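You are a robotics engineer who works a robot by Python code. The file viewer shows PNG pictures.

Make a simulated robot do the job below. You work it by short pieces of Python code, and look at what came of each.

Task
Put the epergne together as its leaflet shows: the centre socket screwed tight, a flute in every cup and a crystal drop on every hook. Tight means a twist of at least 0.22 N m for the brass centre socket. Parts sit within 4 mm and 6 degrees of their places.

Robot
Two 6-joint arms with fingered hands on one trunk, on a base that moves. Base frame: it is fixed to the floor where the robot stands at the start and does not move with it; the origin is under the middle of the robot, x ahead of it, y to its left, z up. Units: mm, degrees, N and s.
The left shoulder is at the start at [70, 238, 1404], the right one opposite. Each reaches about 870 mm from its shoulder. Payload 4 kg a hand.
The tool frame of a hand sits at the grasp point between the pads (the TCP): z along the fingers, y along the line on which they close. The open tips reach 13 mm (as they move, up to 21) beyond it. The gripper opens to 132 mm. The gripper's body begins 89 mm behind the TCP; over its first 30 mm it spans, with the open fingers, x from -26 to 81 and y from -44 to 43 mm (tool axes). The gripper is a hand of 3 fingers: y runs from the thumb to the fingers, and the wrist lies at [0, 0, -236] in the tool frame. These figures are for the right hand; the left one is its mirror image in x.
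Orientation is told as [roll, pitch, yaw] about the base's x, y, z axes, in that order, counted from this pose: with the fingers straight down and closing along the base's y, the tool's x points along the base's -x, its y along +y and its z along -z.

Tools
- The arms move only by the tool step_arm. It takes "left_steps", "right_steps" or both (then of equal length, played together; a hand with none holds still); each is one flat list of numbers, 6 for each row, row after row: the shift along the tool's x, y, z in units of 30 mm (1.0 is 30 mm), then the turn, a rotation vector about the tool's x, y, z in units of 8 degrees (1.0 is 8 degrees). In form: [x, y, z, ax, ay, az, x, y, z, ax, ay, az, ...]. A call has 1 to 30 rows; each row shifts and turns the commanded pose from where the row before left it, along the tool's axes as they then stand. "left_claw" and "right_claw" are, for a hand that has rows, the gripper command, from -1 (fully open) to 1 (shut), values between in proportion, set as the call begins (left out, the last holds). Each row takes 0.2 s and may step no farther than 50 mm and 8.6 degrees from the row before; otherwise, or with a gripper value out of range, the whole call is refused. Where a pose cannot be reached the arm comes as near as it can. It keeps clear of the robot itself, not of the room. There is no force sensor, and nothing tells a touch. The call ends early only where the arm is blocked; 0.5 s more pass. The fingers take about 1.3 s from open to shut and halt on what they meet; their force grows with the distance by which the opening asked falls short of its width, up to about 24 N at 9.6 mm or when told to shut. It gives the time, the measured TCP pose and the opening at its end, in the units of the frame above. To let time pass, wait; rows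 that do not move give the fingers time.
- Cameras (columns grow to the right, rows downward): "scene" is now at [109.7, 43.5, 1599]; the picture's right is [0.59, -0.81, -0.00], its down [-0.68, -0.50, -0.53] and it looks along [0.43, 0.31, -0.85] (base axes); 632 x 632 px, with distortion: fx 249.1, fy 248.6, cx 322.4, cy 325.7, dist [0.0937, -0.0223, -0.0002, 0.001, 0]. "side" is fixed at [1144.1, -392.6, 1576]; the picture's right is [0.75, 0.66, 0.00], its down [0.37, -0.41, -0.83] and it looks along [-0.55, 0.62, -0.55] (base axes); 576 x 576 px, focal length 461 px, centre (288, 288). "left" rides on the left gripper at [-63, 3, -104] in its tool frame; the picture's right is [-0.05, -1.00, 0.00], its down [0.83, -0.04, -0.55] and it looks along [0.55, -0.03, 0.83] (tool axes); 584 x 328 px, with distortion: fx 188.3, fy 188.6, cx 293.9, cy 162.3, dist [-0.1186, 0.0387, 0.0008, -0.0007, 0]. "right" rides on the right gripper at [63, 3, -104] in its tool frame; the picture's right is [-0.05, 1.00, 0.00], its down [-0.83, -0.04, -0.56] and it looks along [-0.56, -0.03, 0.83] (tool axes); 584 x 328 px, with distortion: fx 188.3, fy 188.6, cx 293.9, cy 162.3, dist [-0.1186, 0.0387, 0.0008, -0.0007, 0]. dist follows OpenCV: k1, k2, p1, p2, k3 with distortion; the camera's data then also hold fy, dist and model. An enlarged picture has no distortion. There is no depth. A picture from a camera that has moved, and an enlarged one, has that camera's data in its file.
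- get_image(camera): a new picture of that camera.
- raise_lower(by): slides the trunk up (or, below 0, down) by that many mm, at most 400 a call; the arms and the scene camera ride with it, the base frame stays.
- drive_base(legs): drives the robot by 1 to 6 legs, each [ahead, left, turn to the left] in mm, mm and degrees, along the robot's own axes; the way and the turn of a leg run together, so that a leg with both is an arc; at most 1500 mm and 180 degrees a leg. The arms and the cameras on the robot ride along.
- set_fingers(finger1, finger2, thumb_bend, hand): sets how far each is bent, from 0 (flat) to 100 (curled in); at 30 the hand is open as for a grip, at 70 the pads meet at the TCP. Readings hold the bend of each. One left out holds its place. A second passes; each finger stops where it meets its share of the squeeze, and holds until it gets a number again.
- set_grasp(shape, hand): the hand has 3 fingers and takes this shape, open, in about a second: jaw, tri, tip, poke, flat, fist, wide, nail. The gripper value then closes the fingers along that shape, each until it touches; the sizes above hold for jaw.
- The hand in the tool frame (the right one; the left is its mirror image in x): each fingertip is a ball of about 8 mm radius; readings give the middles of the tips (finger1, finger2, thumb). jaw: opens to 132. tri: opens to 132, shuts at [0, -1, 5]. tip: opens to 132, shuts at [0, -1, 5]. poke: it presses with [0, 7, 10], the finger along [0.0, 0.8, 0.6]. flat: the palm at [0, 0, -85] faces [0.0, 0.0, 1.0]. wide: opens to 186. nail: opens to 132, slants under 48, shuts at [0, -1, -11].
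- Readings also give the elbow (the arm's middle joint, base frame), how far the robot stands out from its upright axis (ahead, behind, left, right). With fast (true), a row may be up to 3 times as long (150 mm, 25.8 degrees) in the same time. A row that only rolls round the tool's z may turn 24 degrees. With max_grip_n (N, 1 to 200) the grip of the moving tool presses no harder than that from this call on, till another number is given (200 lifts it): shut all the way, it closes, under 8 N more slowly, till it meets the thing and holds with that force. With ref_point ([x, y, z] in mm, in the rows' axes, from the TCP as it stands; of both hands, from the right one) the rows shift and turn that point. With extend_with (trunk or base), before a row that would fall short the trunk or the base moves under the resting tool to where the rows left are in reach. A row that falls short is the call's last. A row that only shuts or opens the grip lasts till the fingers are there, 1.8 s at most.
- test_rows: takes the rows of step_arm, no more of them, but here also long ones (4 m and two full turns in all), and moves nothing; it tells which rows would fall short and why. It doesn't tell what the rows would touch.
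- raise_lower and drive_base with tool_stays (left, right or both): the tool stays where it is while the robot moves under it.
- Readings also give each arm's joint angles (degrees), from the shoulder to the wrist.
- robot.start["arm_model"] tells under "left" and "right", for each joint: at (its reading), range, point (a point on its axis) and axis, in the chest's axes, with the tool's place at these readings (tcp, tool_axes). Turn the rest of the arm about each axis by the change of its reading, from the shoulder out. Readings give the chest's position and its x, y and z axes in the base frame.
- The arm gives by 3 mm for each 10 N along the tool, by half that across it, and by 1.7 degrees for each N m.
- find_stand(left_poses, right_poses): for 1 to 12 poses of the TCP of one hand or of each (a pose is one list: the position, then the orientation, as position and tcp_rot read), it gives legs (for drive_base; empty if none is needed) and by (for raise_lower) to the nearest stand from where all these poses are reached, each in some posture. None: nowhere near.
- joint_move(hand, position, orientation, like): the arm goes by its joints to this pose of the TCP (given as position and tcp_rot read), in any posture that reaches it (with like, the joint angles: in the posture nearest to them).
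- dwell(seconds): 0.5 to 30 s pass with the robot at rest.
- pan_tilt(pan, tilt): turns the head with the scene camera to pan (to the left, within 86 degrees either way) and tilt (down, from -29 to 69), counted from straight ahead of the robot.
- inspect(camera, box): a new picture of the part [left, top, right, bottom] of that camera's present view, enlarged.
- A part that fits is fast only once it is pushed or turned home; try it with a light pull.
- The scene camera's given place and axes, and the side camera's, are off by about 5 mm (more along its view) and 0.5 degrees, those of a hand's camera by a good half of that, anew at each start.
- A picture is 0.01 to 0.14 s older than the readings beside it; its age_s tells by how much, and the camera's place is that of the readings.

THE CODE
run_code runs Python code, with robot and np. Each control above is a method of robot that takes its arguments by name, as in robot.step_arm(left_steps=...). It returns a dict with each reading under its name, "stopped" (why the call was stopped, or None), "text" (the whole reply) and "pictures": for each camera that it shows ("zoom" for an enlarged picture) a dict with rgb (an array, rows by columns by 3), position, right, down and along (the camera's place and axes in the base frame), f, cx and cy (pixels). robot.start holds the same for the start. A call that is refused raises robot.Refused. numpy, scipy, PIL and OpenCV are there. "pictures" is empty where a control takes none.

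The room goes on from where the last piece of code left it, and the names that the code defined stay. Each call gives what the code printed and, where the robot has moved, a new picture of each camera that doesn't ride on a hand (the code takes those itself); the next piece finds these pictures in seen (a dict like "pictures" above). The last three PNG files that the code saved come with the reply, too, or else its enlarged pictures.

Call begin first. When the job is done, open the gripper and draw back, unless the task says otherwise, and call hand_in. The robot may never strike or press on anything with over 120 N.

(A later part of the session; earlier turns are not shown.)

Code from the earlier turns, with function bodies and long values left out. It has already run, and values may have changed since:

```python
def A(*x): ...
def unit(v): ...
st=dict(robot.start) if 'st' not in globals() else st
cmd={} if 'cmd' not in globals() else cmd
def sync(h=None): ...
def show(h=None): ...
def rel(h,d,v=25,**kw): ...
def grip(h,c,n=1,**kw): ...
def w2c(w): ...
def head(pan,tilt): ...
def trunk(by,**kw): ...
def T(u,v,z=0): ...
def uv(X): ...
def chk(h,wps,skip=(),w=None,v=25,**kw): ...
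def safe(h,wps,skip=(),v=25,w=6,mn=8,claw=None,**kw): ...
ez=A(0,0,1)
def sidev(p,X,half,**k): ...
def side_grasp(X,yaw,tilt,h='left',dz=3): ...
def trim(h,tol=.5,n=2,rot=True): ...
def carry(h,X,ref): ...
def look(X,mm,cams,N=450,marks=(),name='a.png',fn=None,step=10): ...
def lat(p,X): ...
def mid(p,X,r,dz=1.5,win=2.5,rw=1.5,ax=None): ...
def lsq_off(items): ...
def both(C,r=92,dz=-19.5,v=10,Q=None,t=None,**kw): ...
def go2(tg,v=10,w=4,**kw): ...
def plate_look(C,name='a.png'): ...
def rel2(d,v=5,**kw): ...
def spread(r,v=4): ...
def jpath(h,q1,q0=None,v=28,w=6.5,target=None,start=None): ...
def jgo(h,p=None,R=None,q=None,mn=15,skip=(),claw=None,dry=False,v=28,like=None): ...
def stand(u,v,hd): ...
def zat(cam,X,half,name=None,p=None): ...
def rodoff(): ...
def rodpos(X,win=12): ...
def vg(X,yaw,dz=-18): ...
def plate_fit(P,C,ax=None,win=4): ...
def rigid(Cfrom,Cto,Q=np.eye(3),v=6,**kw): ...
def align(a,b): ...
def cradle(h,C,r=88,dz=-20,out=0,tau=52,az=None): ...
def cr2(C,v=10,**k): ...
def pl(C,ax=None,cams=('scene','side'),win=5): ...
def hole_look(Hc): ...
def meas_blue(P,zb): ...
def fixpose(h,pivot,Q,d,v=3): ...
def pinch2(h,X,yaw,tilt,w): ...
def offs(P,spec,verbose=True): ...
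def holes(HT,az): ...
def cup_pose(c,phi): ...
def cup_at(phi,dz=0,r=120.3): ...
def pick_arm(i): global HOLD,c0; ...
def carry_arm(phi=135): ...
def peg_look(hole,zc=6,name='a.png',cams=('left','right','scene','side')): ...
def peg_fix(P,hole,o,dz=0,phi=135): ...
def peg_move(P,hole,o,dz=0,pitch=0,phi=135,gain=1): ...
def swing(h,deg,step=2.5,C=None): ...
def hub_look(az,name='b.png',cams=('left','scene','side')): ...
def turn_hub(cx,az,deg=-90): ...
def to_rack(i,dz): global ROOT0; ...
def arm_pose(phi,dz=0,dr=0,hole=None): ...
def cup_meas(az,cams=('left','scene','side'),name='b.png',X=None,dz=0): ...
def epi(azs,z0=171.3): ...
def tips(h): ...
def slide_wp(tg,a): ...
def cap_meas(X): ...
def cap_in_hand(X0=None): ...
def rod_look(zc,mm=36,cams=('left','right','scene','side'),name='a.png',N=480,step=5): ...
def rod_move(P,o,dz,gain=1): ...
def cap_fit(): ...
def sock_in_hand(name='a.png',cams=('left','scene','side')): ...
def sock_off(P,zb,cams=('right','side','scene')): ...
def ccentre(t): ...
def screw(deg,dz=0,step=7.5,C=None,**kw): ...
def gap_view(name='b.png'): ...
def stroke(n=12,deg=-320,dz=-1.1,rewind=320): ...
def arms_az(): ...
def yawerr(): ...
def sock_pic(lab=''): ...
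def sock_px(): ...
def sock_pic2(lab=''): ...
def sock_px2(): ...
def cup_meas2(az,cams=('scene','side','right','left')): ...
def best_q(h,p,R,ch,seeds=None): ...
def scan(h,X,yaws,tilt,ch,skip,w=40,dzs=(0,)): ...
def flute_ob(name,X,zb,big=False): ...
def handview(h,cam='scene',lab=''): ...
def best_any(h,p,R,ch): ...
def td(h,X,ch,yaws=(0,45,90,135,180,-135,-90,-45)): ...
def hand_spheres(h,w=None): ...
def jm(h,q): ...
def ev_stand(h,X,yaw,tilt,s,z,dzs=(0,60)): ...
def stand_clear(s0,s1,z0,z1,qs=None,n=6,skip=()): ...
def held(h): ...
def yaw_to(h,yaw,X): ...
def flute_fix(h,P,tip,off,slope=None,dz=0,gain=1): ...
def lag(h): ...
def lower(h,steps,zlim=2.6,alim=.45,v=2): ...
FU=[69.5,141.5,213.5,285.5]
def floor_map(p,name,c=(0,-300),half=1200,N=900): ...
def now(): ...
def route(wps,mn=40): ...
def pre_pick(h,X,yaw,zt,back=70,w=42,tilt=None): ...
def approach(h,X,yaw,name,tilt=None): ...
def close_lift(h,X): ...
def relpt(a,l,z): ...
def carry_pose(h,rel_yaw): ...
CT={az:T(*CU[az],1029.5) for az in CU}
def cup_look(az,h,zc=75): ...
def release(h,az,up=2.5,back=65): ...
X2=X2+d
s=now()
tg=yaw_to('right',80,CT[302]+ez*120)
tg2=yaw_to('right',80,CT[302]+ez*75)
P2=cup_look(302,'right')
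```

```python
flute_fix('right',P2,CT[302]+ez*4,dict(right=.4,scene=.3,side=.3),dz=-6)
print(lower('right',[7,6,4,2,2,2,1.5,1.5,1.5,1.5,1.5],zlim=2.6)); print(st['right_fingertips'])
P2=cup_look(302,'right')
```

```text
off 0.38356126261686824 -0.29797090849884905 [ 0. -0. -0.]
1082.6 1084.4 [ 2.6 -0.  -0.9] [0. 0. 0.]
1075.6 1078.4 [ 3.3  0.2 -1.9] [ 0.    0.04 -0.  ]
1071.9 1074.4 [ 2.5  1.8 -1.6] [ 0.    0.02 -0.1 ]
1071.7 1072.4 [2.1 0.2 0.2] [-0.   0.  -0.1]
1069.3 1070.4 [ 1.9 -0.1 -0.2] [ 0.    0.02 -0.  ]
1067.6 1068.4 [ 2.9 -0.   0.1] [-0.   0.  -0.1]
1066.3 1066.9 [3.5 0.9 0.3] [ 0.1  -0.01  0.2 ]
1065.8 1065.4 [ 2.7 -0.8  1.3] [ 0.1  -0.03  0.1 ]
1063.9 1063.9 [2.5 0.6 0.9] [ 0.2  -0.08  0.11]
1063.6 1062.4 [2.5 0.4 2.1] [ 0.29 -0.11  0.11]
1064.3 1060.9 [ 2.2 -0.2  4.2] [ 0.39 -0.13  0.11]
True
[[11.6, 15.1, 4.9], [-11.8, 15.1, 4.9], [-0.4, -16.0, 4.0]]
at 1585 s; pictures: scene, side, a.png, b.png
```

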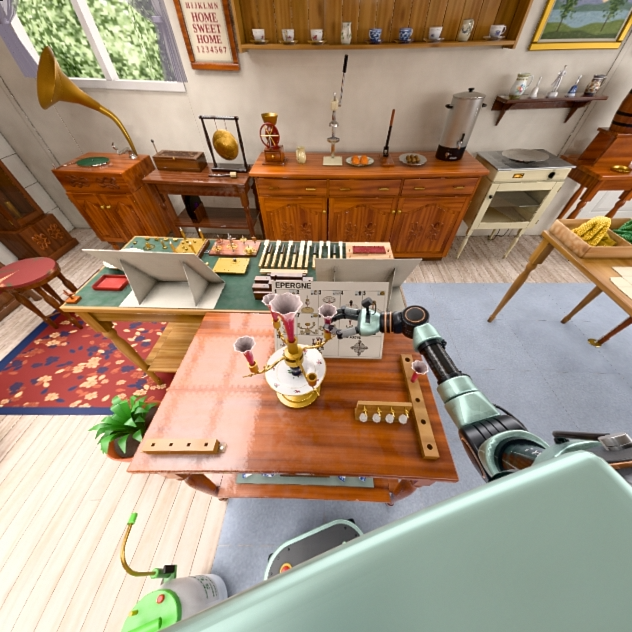

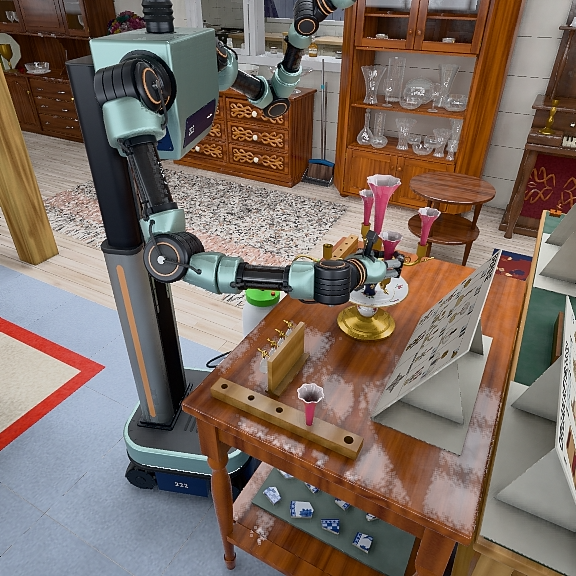

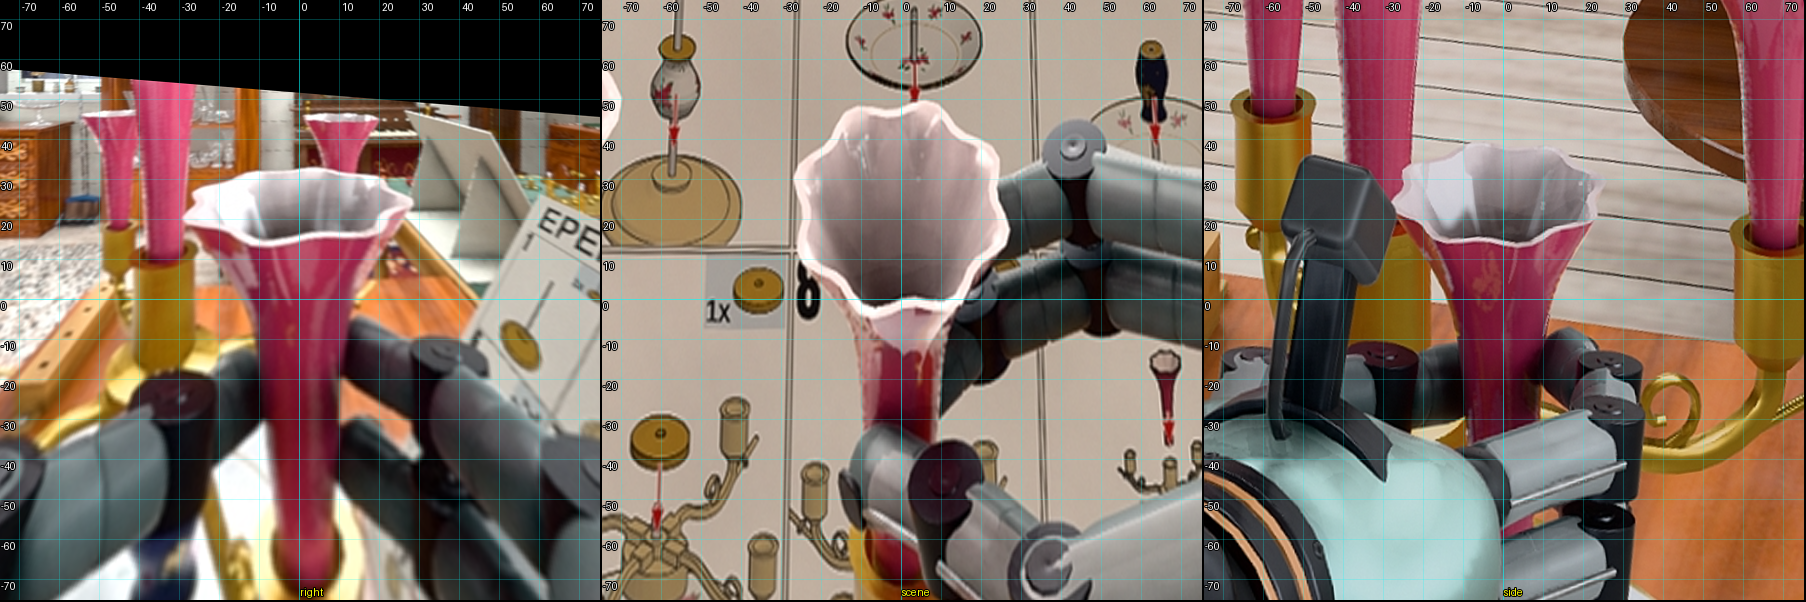

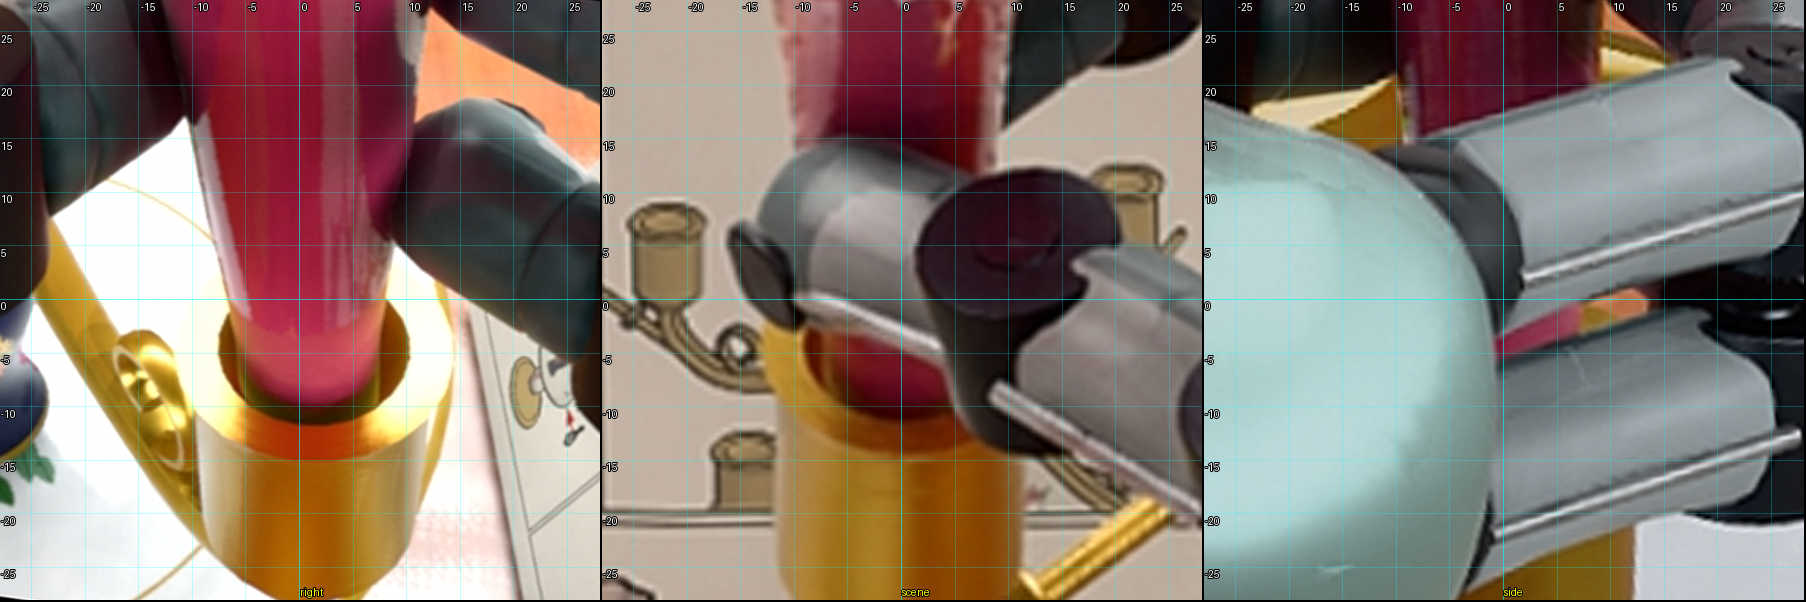

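```python
P2=release('right',302,up=4.5)
```

```text
40.9
right q [  8.  32.   0.  82. 107. -66.   9.] err 0.1 margin 32.4 jump 1.1 [('fl302_1', (2, 'f', 0)), ('fl302_0', (6, 'f', 0)), ('fl302_2', (11, 'f', 0)), ('E3cup', (16, 'f', 0))]
Traceback (most recent call last):
  File "code284", line 1, in <module>
    P2=release('right',302,up=4.5)
  File "code265", line 8, in release
    safe(h,[(p-b*back,None)],v=12,mn=3)
    ~~~~^^^^^^^^^^^^^^^^^^^^^^^^^^^^^^^
RuntimeError: clearance [('fl302_1', (2, 'f', 0)), ('fl302_0', (6, 'f', 0)), ('fl302_2', (11, 'f', 0)), ('E3cup', (16, 'f', 0))]
at 1589 s; pictures: scene, side
```

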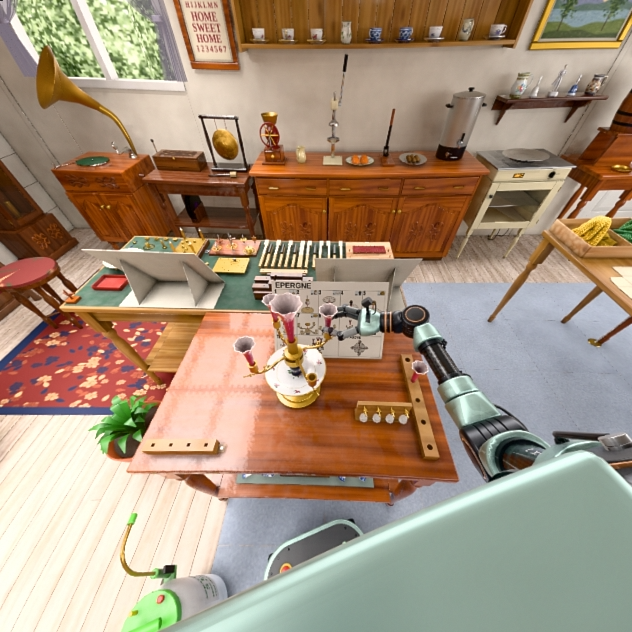

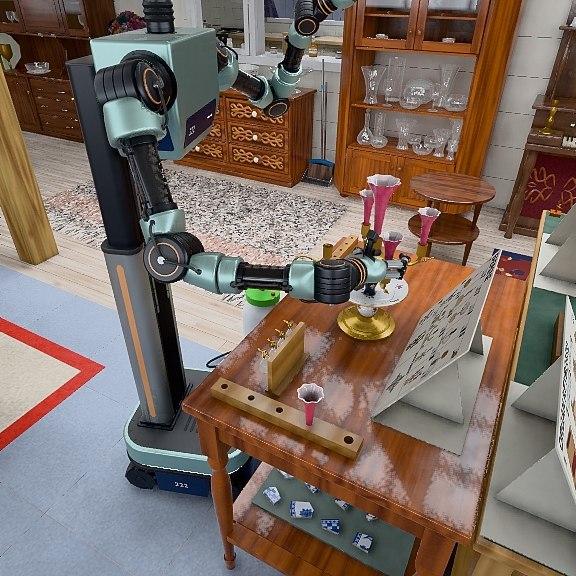

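```python
sync('right'); grip('right',w2c(48),3)
p,R=cmd['right']; b=unit(A(R[0,2],R[1,2],0))
chk('right',[(p-b*65,None)],v=6); safe('right',[(p-b*65,None)],v=12,mn=3)
P2=cup_look(302,'right')
```

```text
right q [  9.  32.   0.  81. 107. -67.   9.] err 0.1 margin 32.2 jump 1.1 [('fl302_1', (7, 'f', 0)), ('fl302_0', (10, 'f', 0)), ('fl302_2', (13, 'f', 0)), ('E3cup', (18, 'f', 0))]
at 1592 s; pictures: scene, side, a.png, b.png
```

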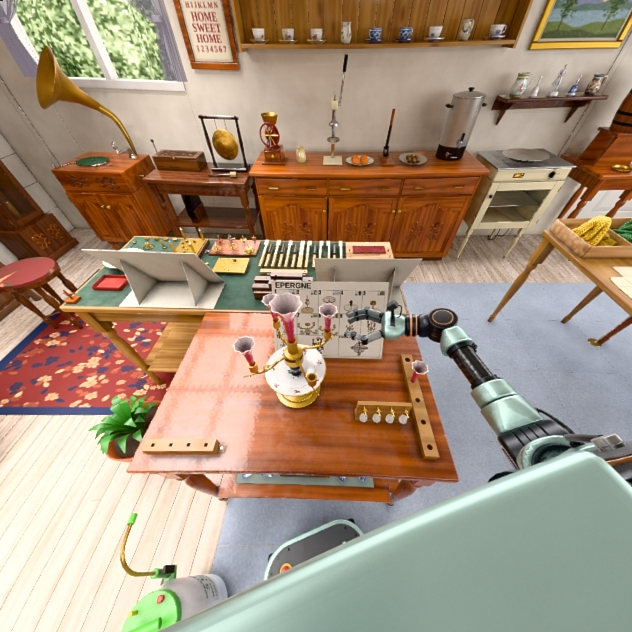

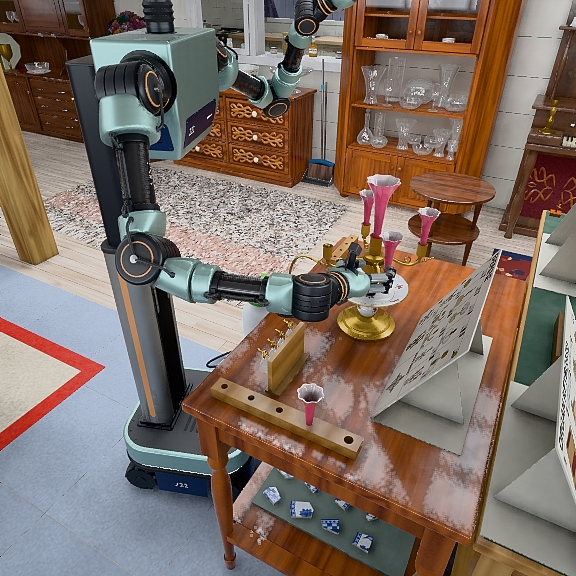

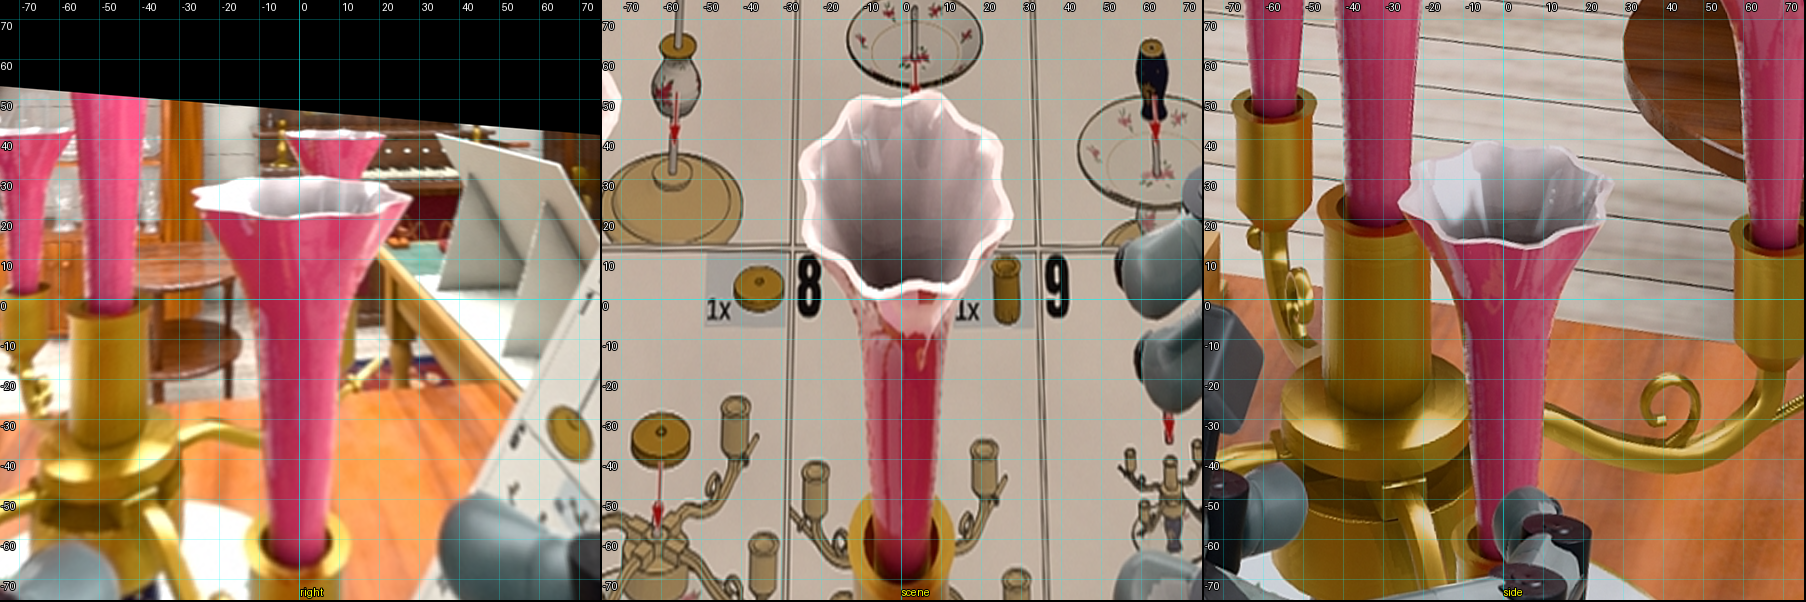

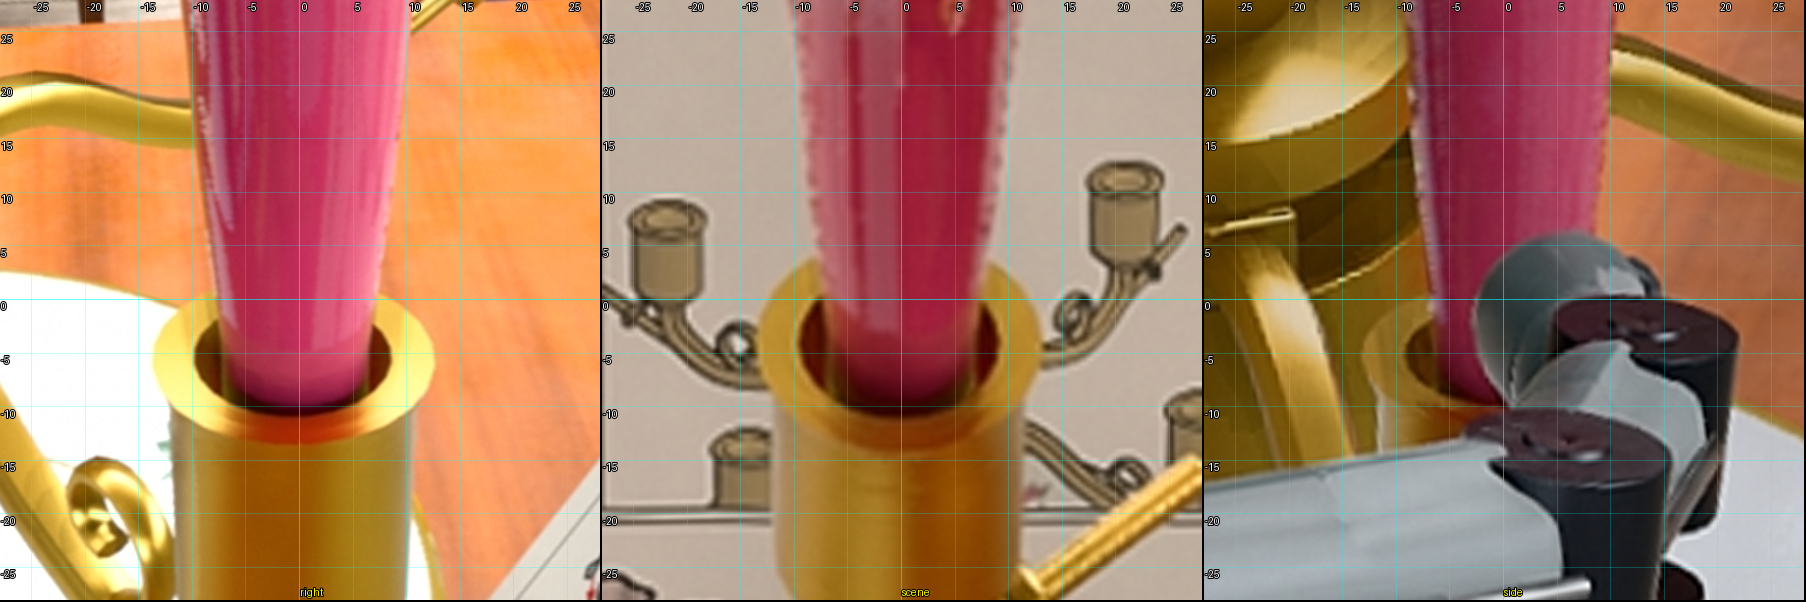

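```python
p,R=cmd['right']; safe('right',[(p-b*20+ez*60,None)],mn=30)
route([(-308,150,20)])
X3=T(FU[3]+.6,74.6,844)
q2,k=pre_pick('right',X3,70,1290,back=75)
assert min(k[h][1][0] for h in k)>25
jgo('right',q=q2,claw=w2c(42),mn=40)
trunk(1296-st['chest position'][2]); head(-25,52)
show('right'); print(uv(held('right')))
P=look(X3,65,('right','scene','side'),N=600,name='b.png',fn=sidev)
```

```text
None [154.3, 64.1, 32.6]
stand [-308.3  149.1   19.8]
q [ -1.  29.   0.  72. 116. -57. -12.] [ -8.  37.   0.  72. 129. -60. -19.] 0.1324545245260525
{'left': ('bigflute_3', (283, 'th', 0)), 'right': ('flute3_2', (42, 'f', 0))}
right [ -8.  37.   0.  72. 129. -60. -19.] [263.85  -0.78 953.67] (np.float64(0.0), np.float64(34.8), np.float64(4.3)) [('flute3_2', (63, 'f', 8)), ('flute3_1', (86, 'f', 8)), ('flute3_0', (101, 'f', 8)), ('droprack', (136, 'th', 8))]
right [745.4  44.8 849.7] [ -0.7  77.9 -97.9] w 42.7 err [ 0.1  0.4 -0.4] [ 0.  -0.  -0.1] q [-8.4, 37.7, 0.0, 72.0, 129.7, -59.9, -19.0]
[265.15   3.01 848.86]
at 1601 s; pictures: scene, side, b.png
```

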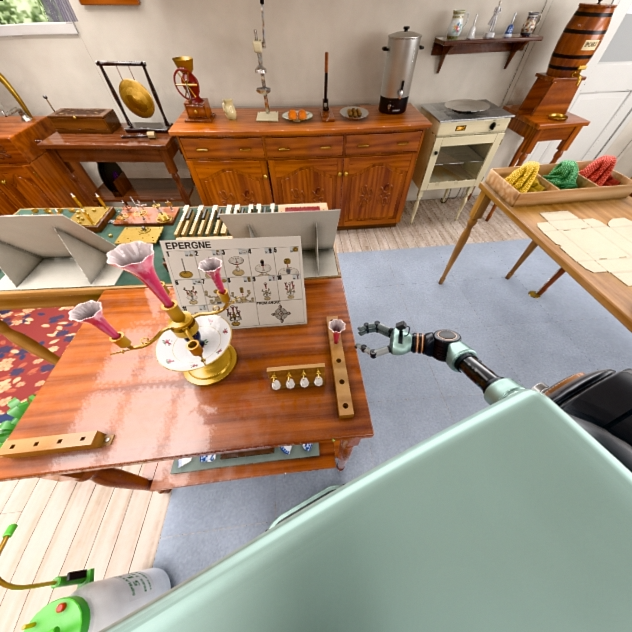

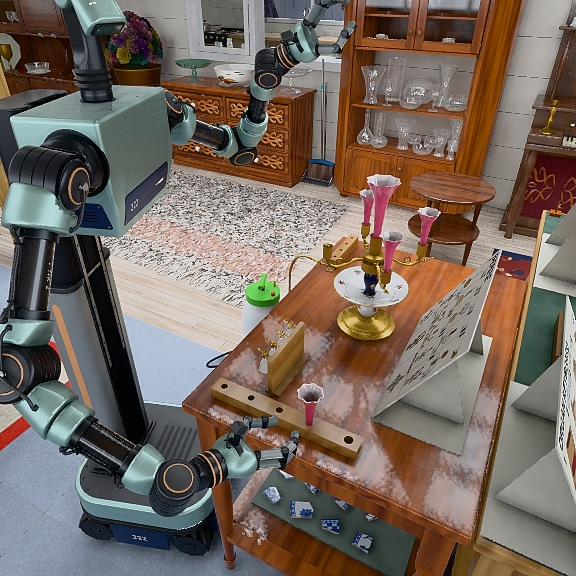

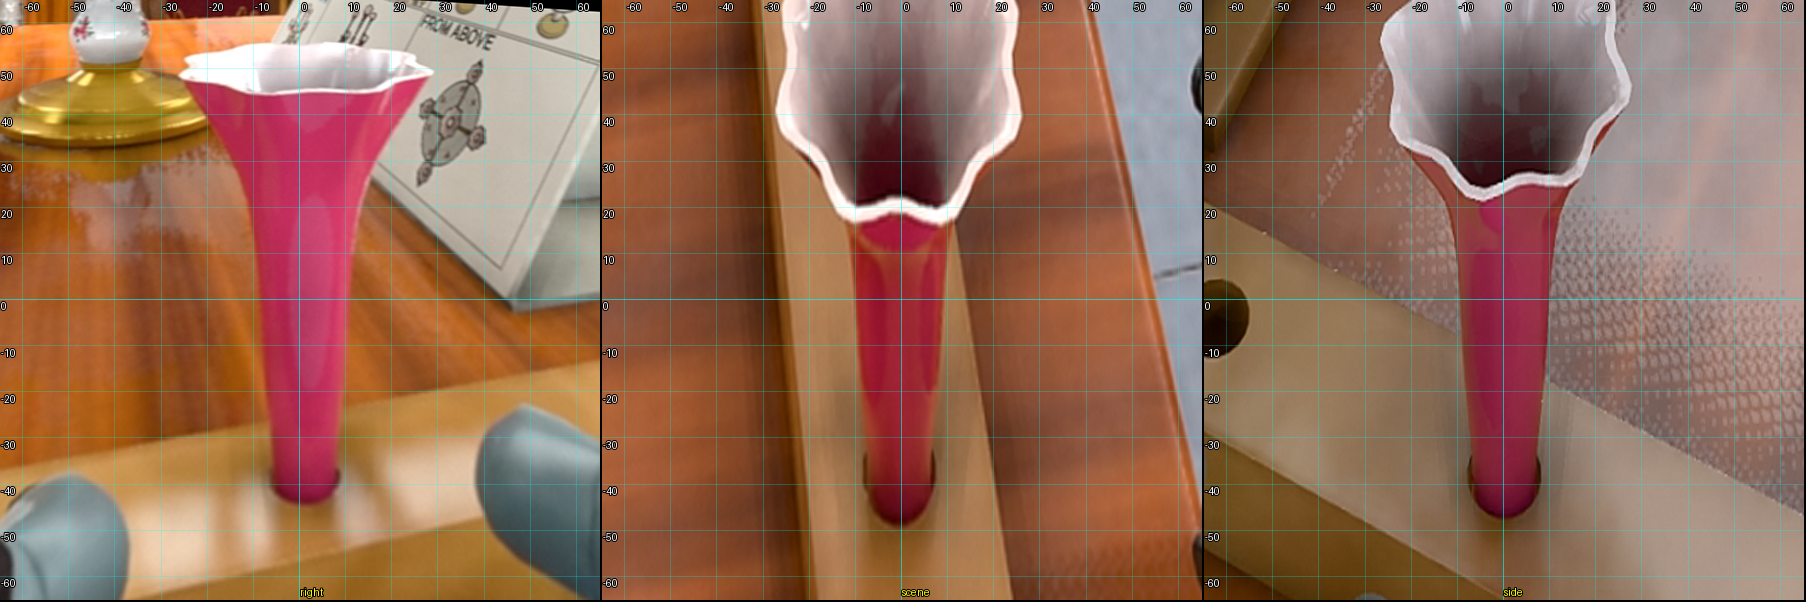

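```python
d,r_=lsq_off([(lat(P['right'],X3),1.1),(lat(P['scene'],X3),-.4),(lat(P['side'],X3),.4)]); X3=X3+d; print(uv(X3),r_)
P=approach('right',X3,70,'flute3')
```

```text
[286.93  74.61 844.  ] [-0.3   0.24  0.36]
[('flute3_1', (6, 'f', 0)), ('flute3_0', (10, 'f', 0)), ('flute3_2', (12, 'f', 0)), ('fluterack', (18, 'f', 0)), ('table', (43, 'f', 0))]
right [749. 122. 845.] [ -1.1  78.  -98.7] w 41.1 err [-0.79  2.43  0.17] [ 0.03  0.23 -0.42] q [-2.1, 28.4, 0.0, 73.0, 116.5, -56.4, -12.4]
[array([313.3,  71.2, 854.9]), array([311.8,  65.9, 831.7]), array([258.4,  87.6, 844.4])]
at 1604 s; pictures: scene, side, b.png
```

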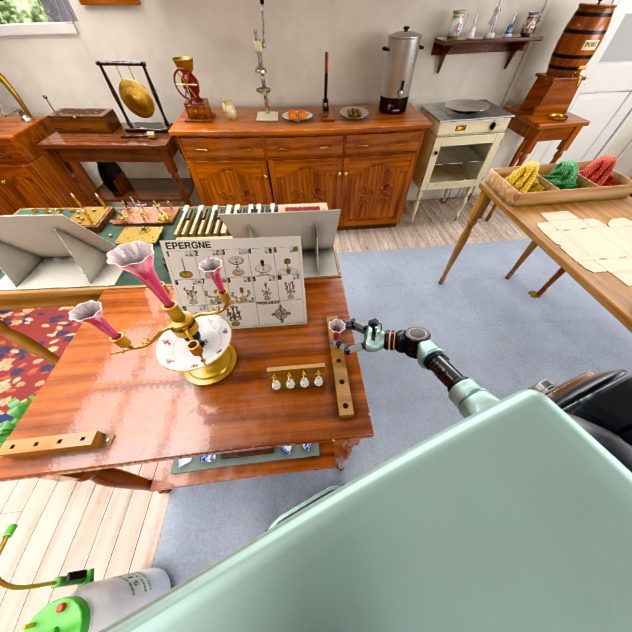

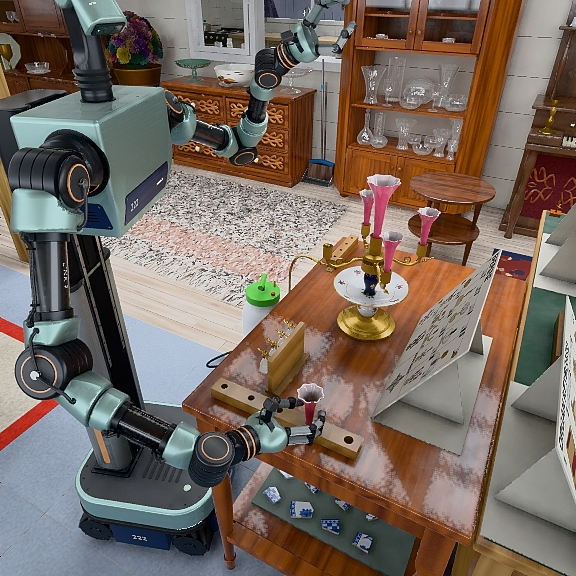

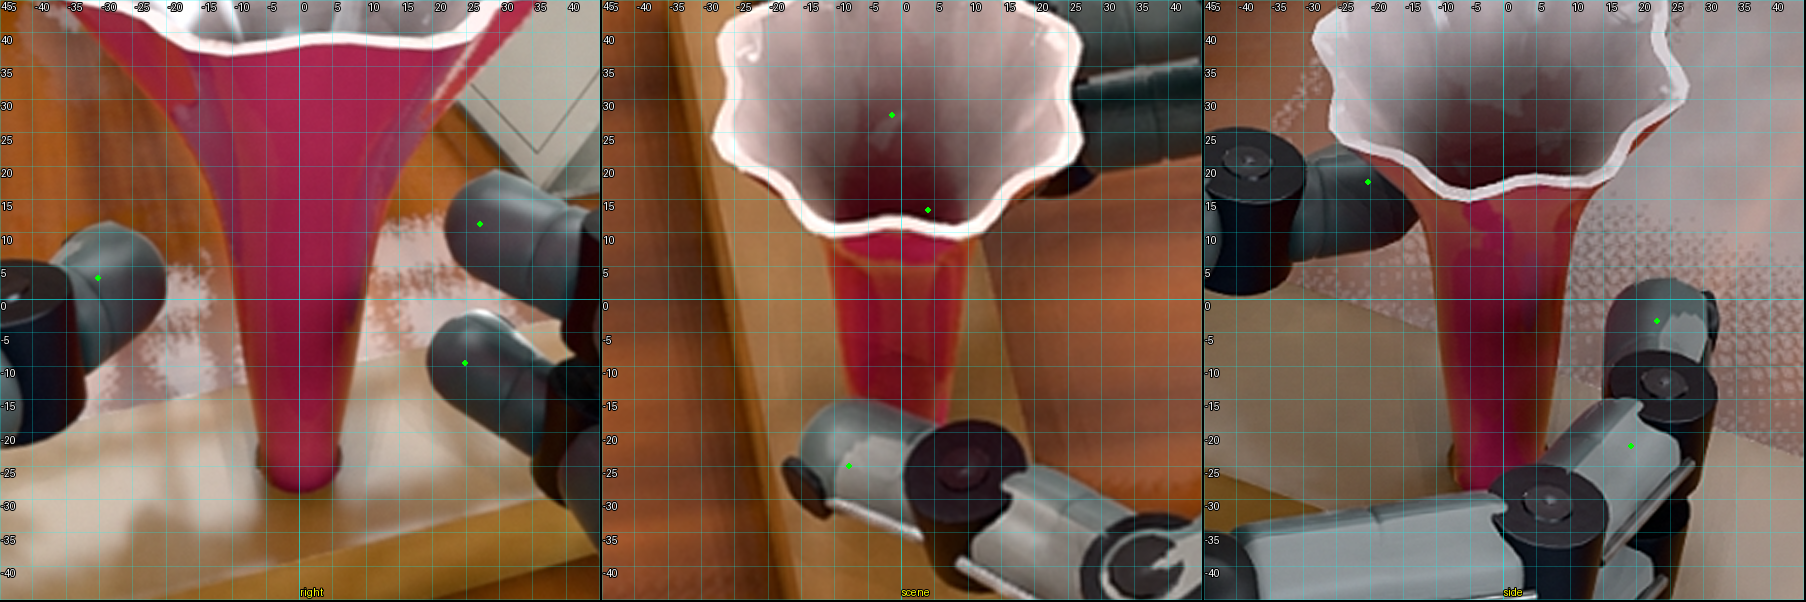

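```python
P=close_lift('right',X3)
```

```text
14.8 [[12.0, 16.2, 6.1], [-11.5, 15.5, 4.9], [0.4, -16.4, 4.3]]
15.2 [[12.0, 16.2, 6.1], [-11.5, 15.5, 4.9], [0.4, -16.4, 4.3]]
right [749.3 121.9 844.9] [ -1.   77.8 -98.5] w 15.2 err [-0.49  2.33  0.07] [-0.17  0.23 -0.32] q [-2.0, 28.4, 0.0, 72.9, 116.5, -56.4, -12.4]
right [749.1 121.5 854.8] [ -1.   77.8 -98.6] w 15.2 err [-0.69  1.93 -0.03] [-0.17  0.24 -0.42] q [-2.7, 29.2, 0.0, 75.4, 116.2, -55.4, -10.4]
at 1609 s; pictures: scene, side, b.png
```

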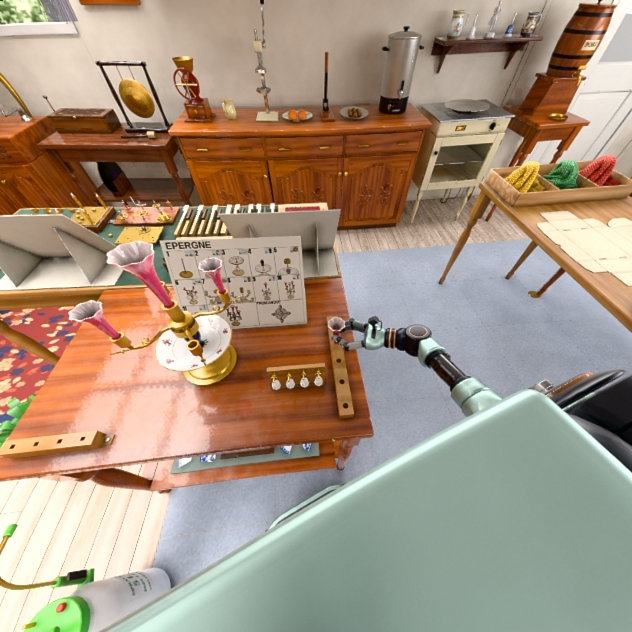

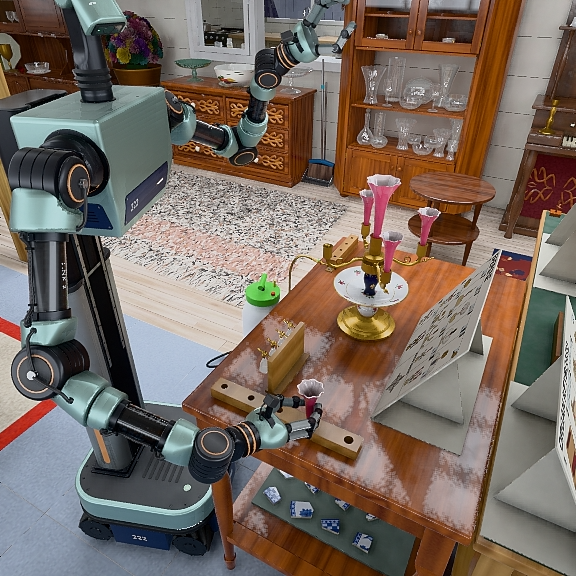

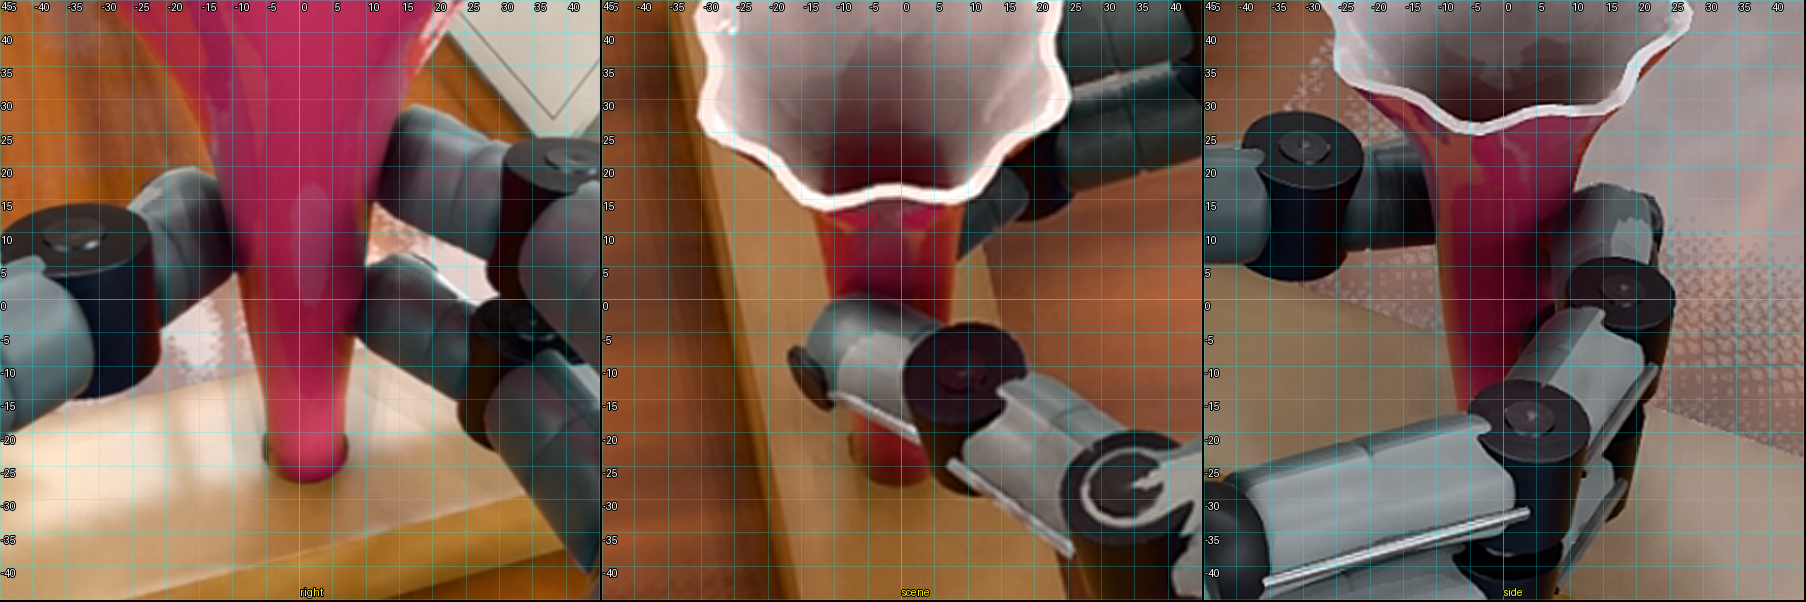

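```python
flute_ob('flute3',None,0)
rel('right',ez*20,v=4); safe('right',[(cmd['right'][0]+ez*80,None)],v=15)
trunk(1400-st['chest position'][2]); sync()
s=now(); tg=yaw_to('right',92,T(158+s[0]+305,370-(385-s[1]),1150)); chk('right',[tg]); safe('right',[tg],v=20)
head(-15,52)
route([(-305,385,20)]); print(uv(held('right')))
tg=yaw_to('right',92,CT[212]+ez*115); tg2=yaw_to('right',92,CT[212]+ez*75); chk('right',[tg,tg2]); safe('right',[tg,tg2],v=15); trim('right'); show('right'); print(uv(held('right')))
P2=cup_look(212,'right')
```

```text
right q [-13.  50.   0. 118. 120. -54.  16.] err 0.2 margin 26.4 jump 3.6 [('droprack', (194, 'th', 0)), ('drops', (196, 'th', 0)), ('leaflet', (222, 'f', 0)), ('fluterack', (236, 'f', 0))]
None [112.5, 294.0, 32.7]
stand [-298.2  382.6   19.9]
[ 161.64  372.11 1152.37]
right q [ -8.  28.   0. 113. 100. -65.  19.] err 0.0 margin 26.1 jump 9.3 [('bigflute_3', (50, 'f', 2)), ('E2cup', (54, 'f', 5)), ('bigflute_2', (67, 'f', 3)), ('bigflute_1', (75, 'f', 3))]
right [ 550.7  428.7 1103. ] [ -0.9  77.9 -75.7] w 15.0 err [ 0.43  0.65 -2.33] [-0.12  0.08  0.4 ] q [-8.2, 28.4, 0.0, 112.4, 99.8, -65.6, 18.7]
[ 158.83  420.74 1102.16]
at 1624 s; pictures: scene, side, a.png, b.png
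```

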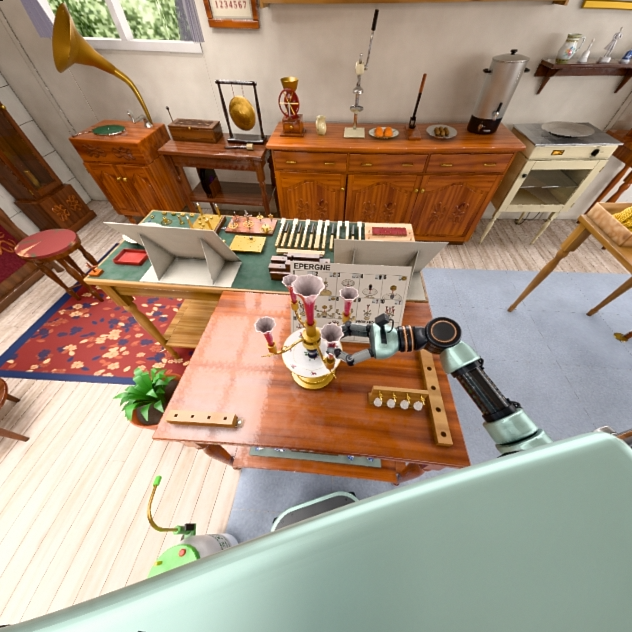

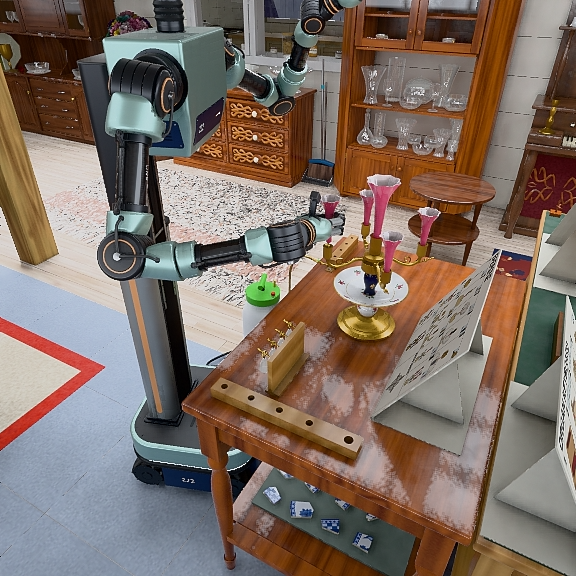

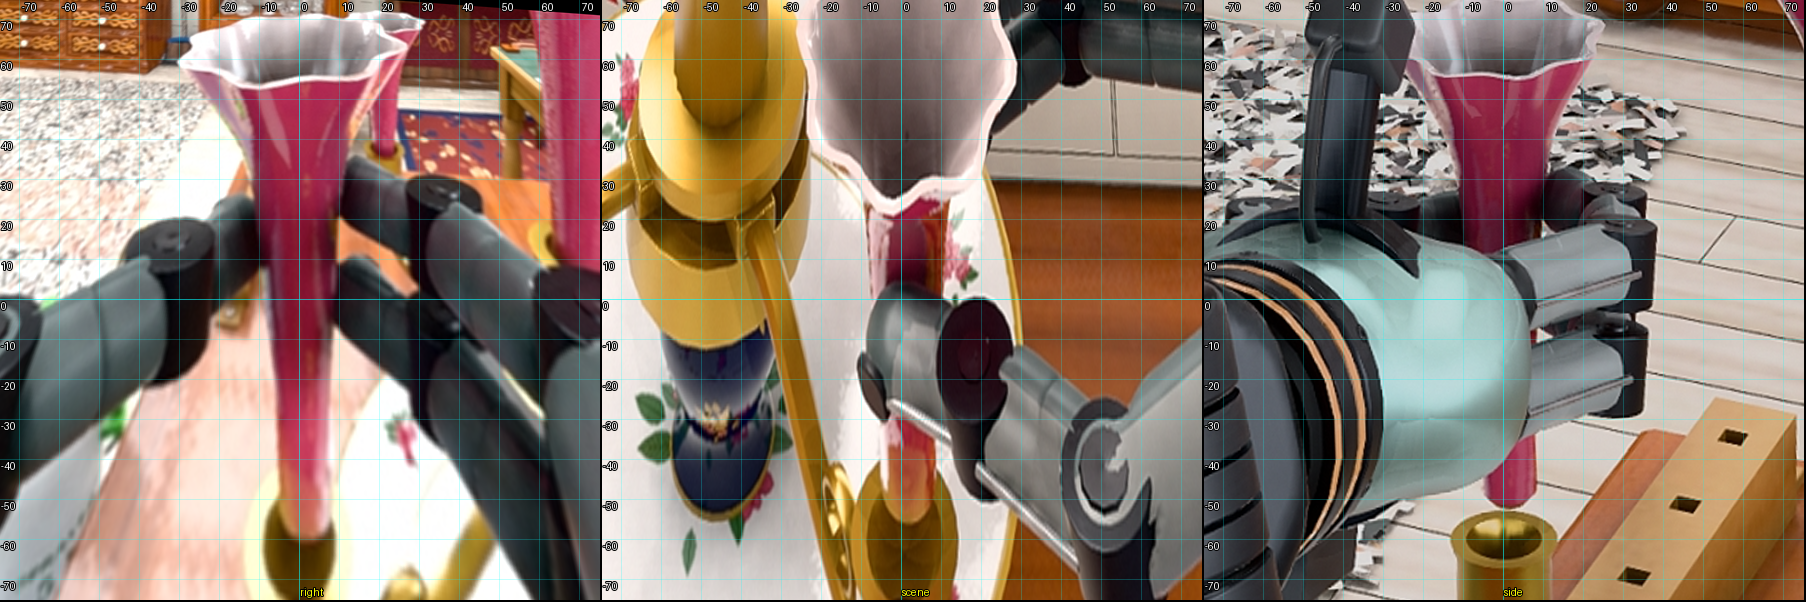

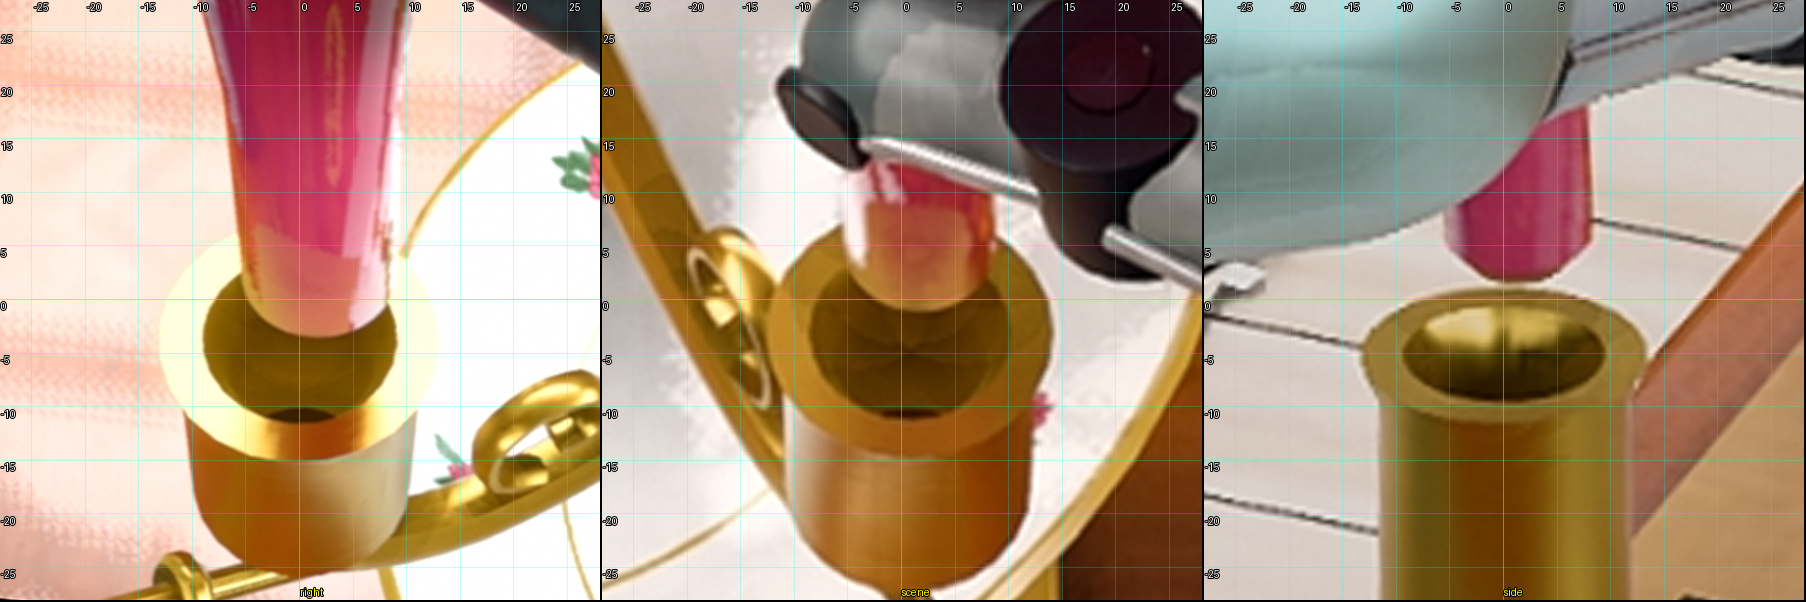

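```python
flute_fix('right',P2,CT[212]+ez*11,dict(right=1.6,scene=.7,side=1.4),dict(right=-1.6,scene=0,side=-1.3),dz=-7)
show('right'); print(uv(held('right')))
P2=cup_look(212,'right')
```

```text
lean -1.5131855107844923 -0.020845943370330643 [ 0.09 -0.03 -0.1 ]
off 1.7330596001958012 -0.629848826275494 [ 0.05 -0.01 -0.05]
right [ 550.5  429.7 1096.7] [ -7.1  77.9 -81.8] w 15.0 err [ 0.39  1.02 -1.61] [-0.01 -0.12  0.36] q [-8.1, 27.5, 0.0, 111.3, 99.4, -66.4, 19.1]
[ 158.84  421.76 1095.87]
at 1625 s; pictures: scene, side, a.png, b.png
```

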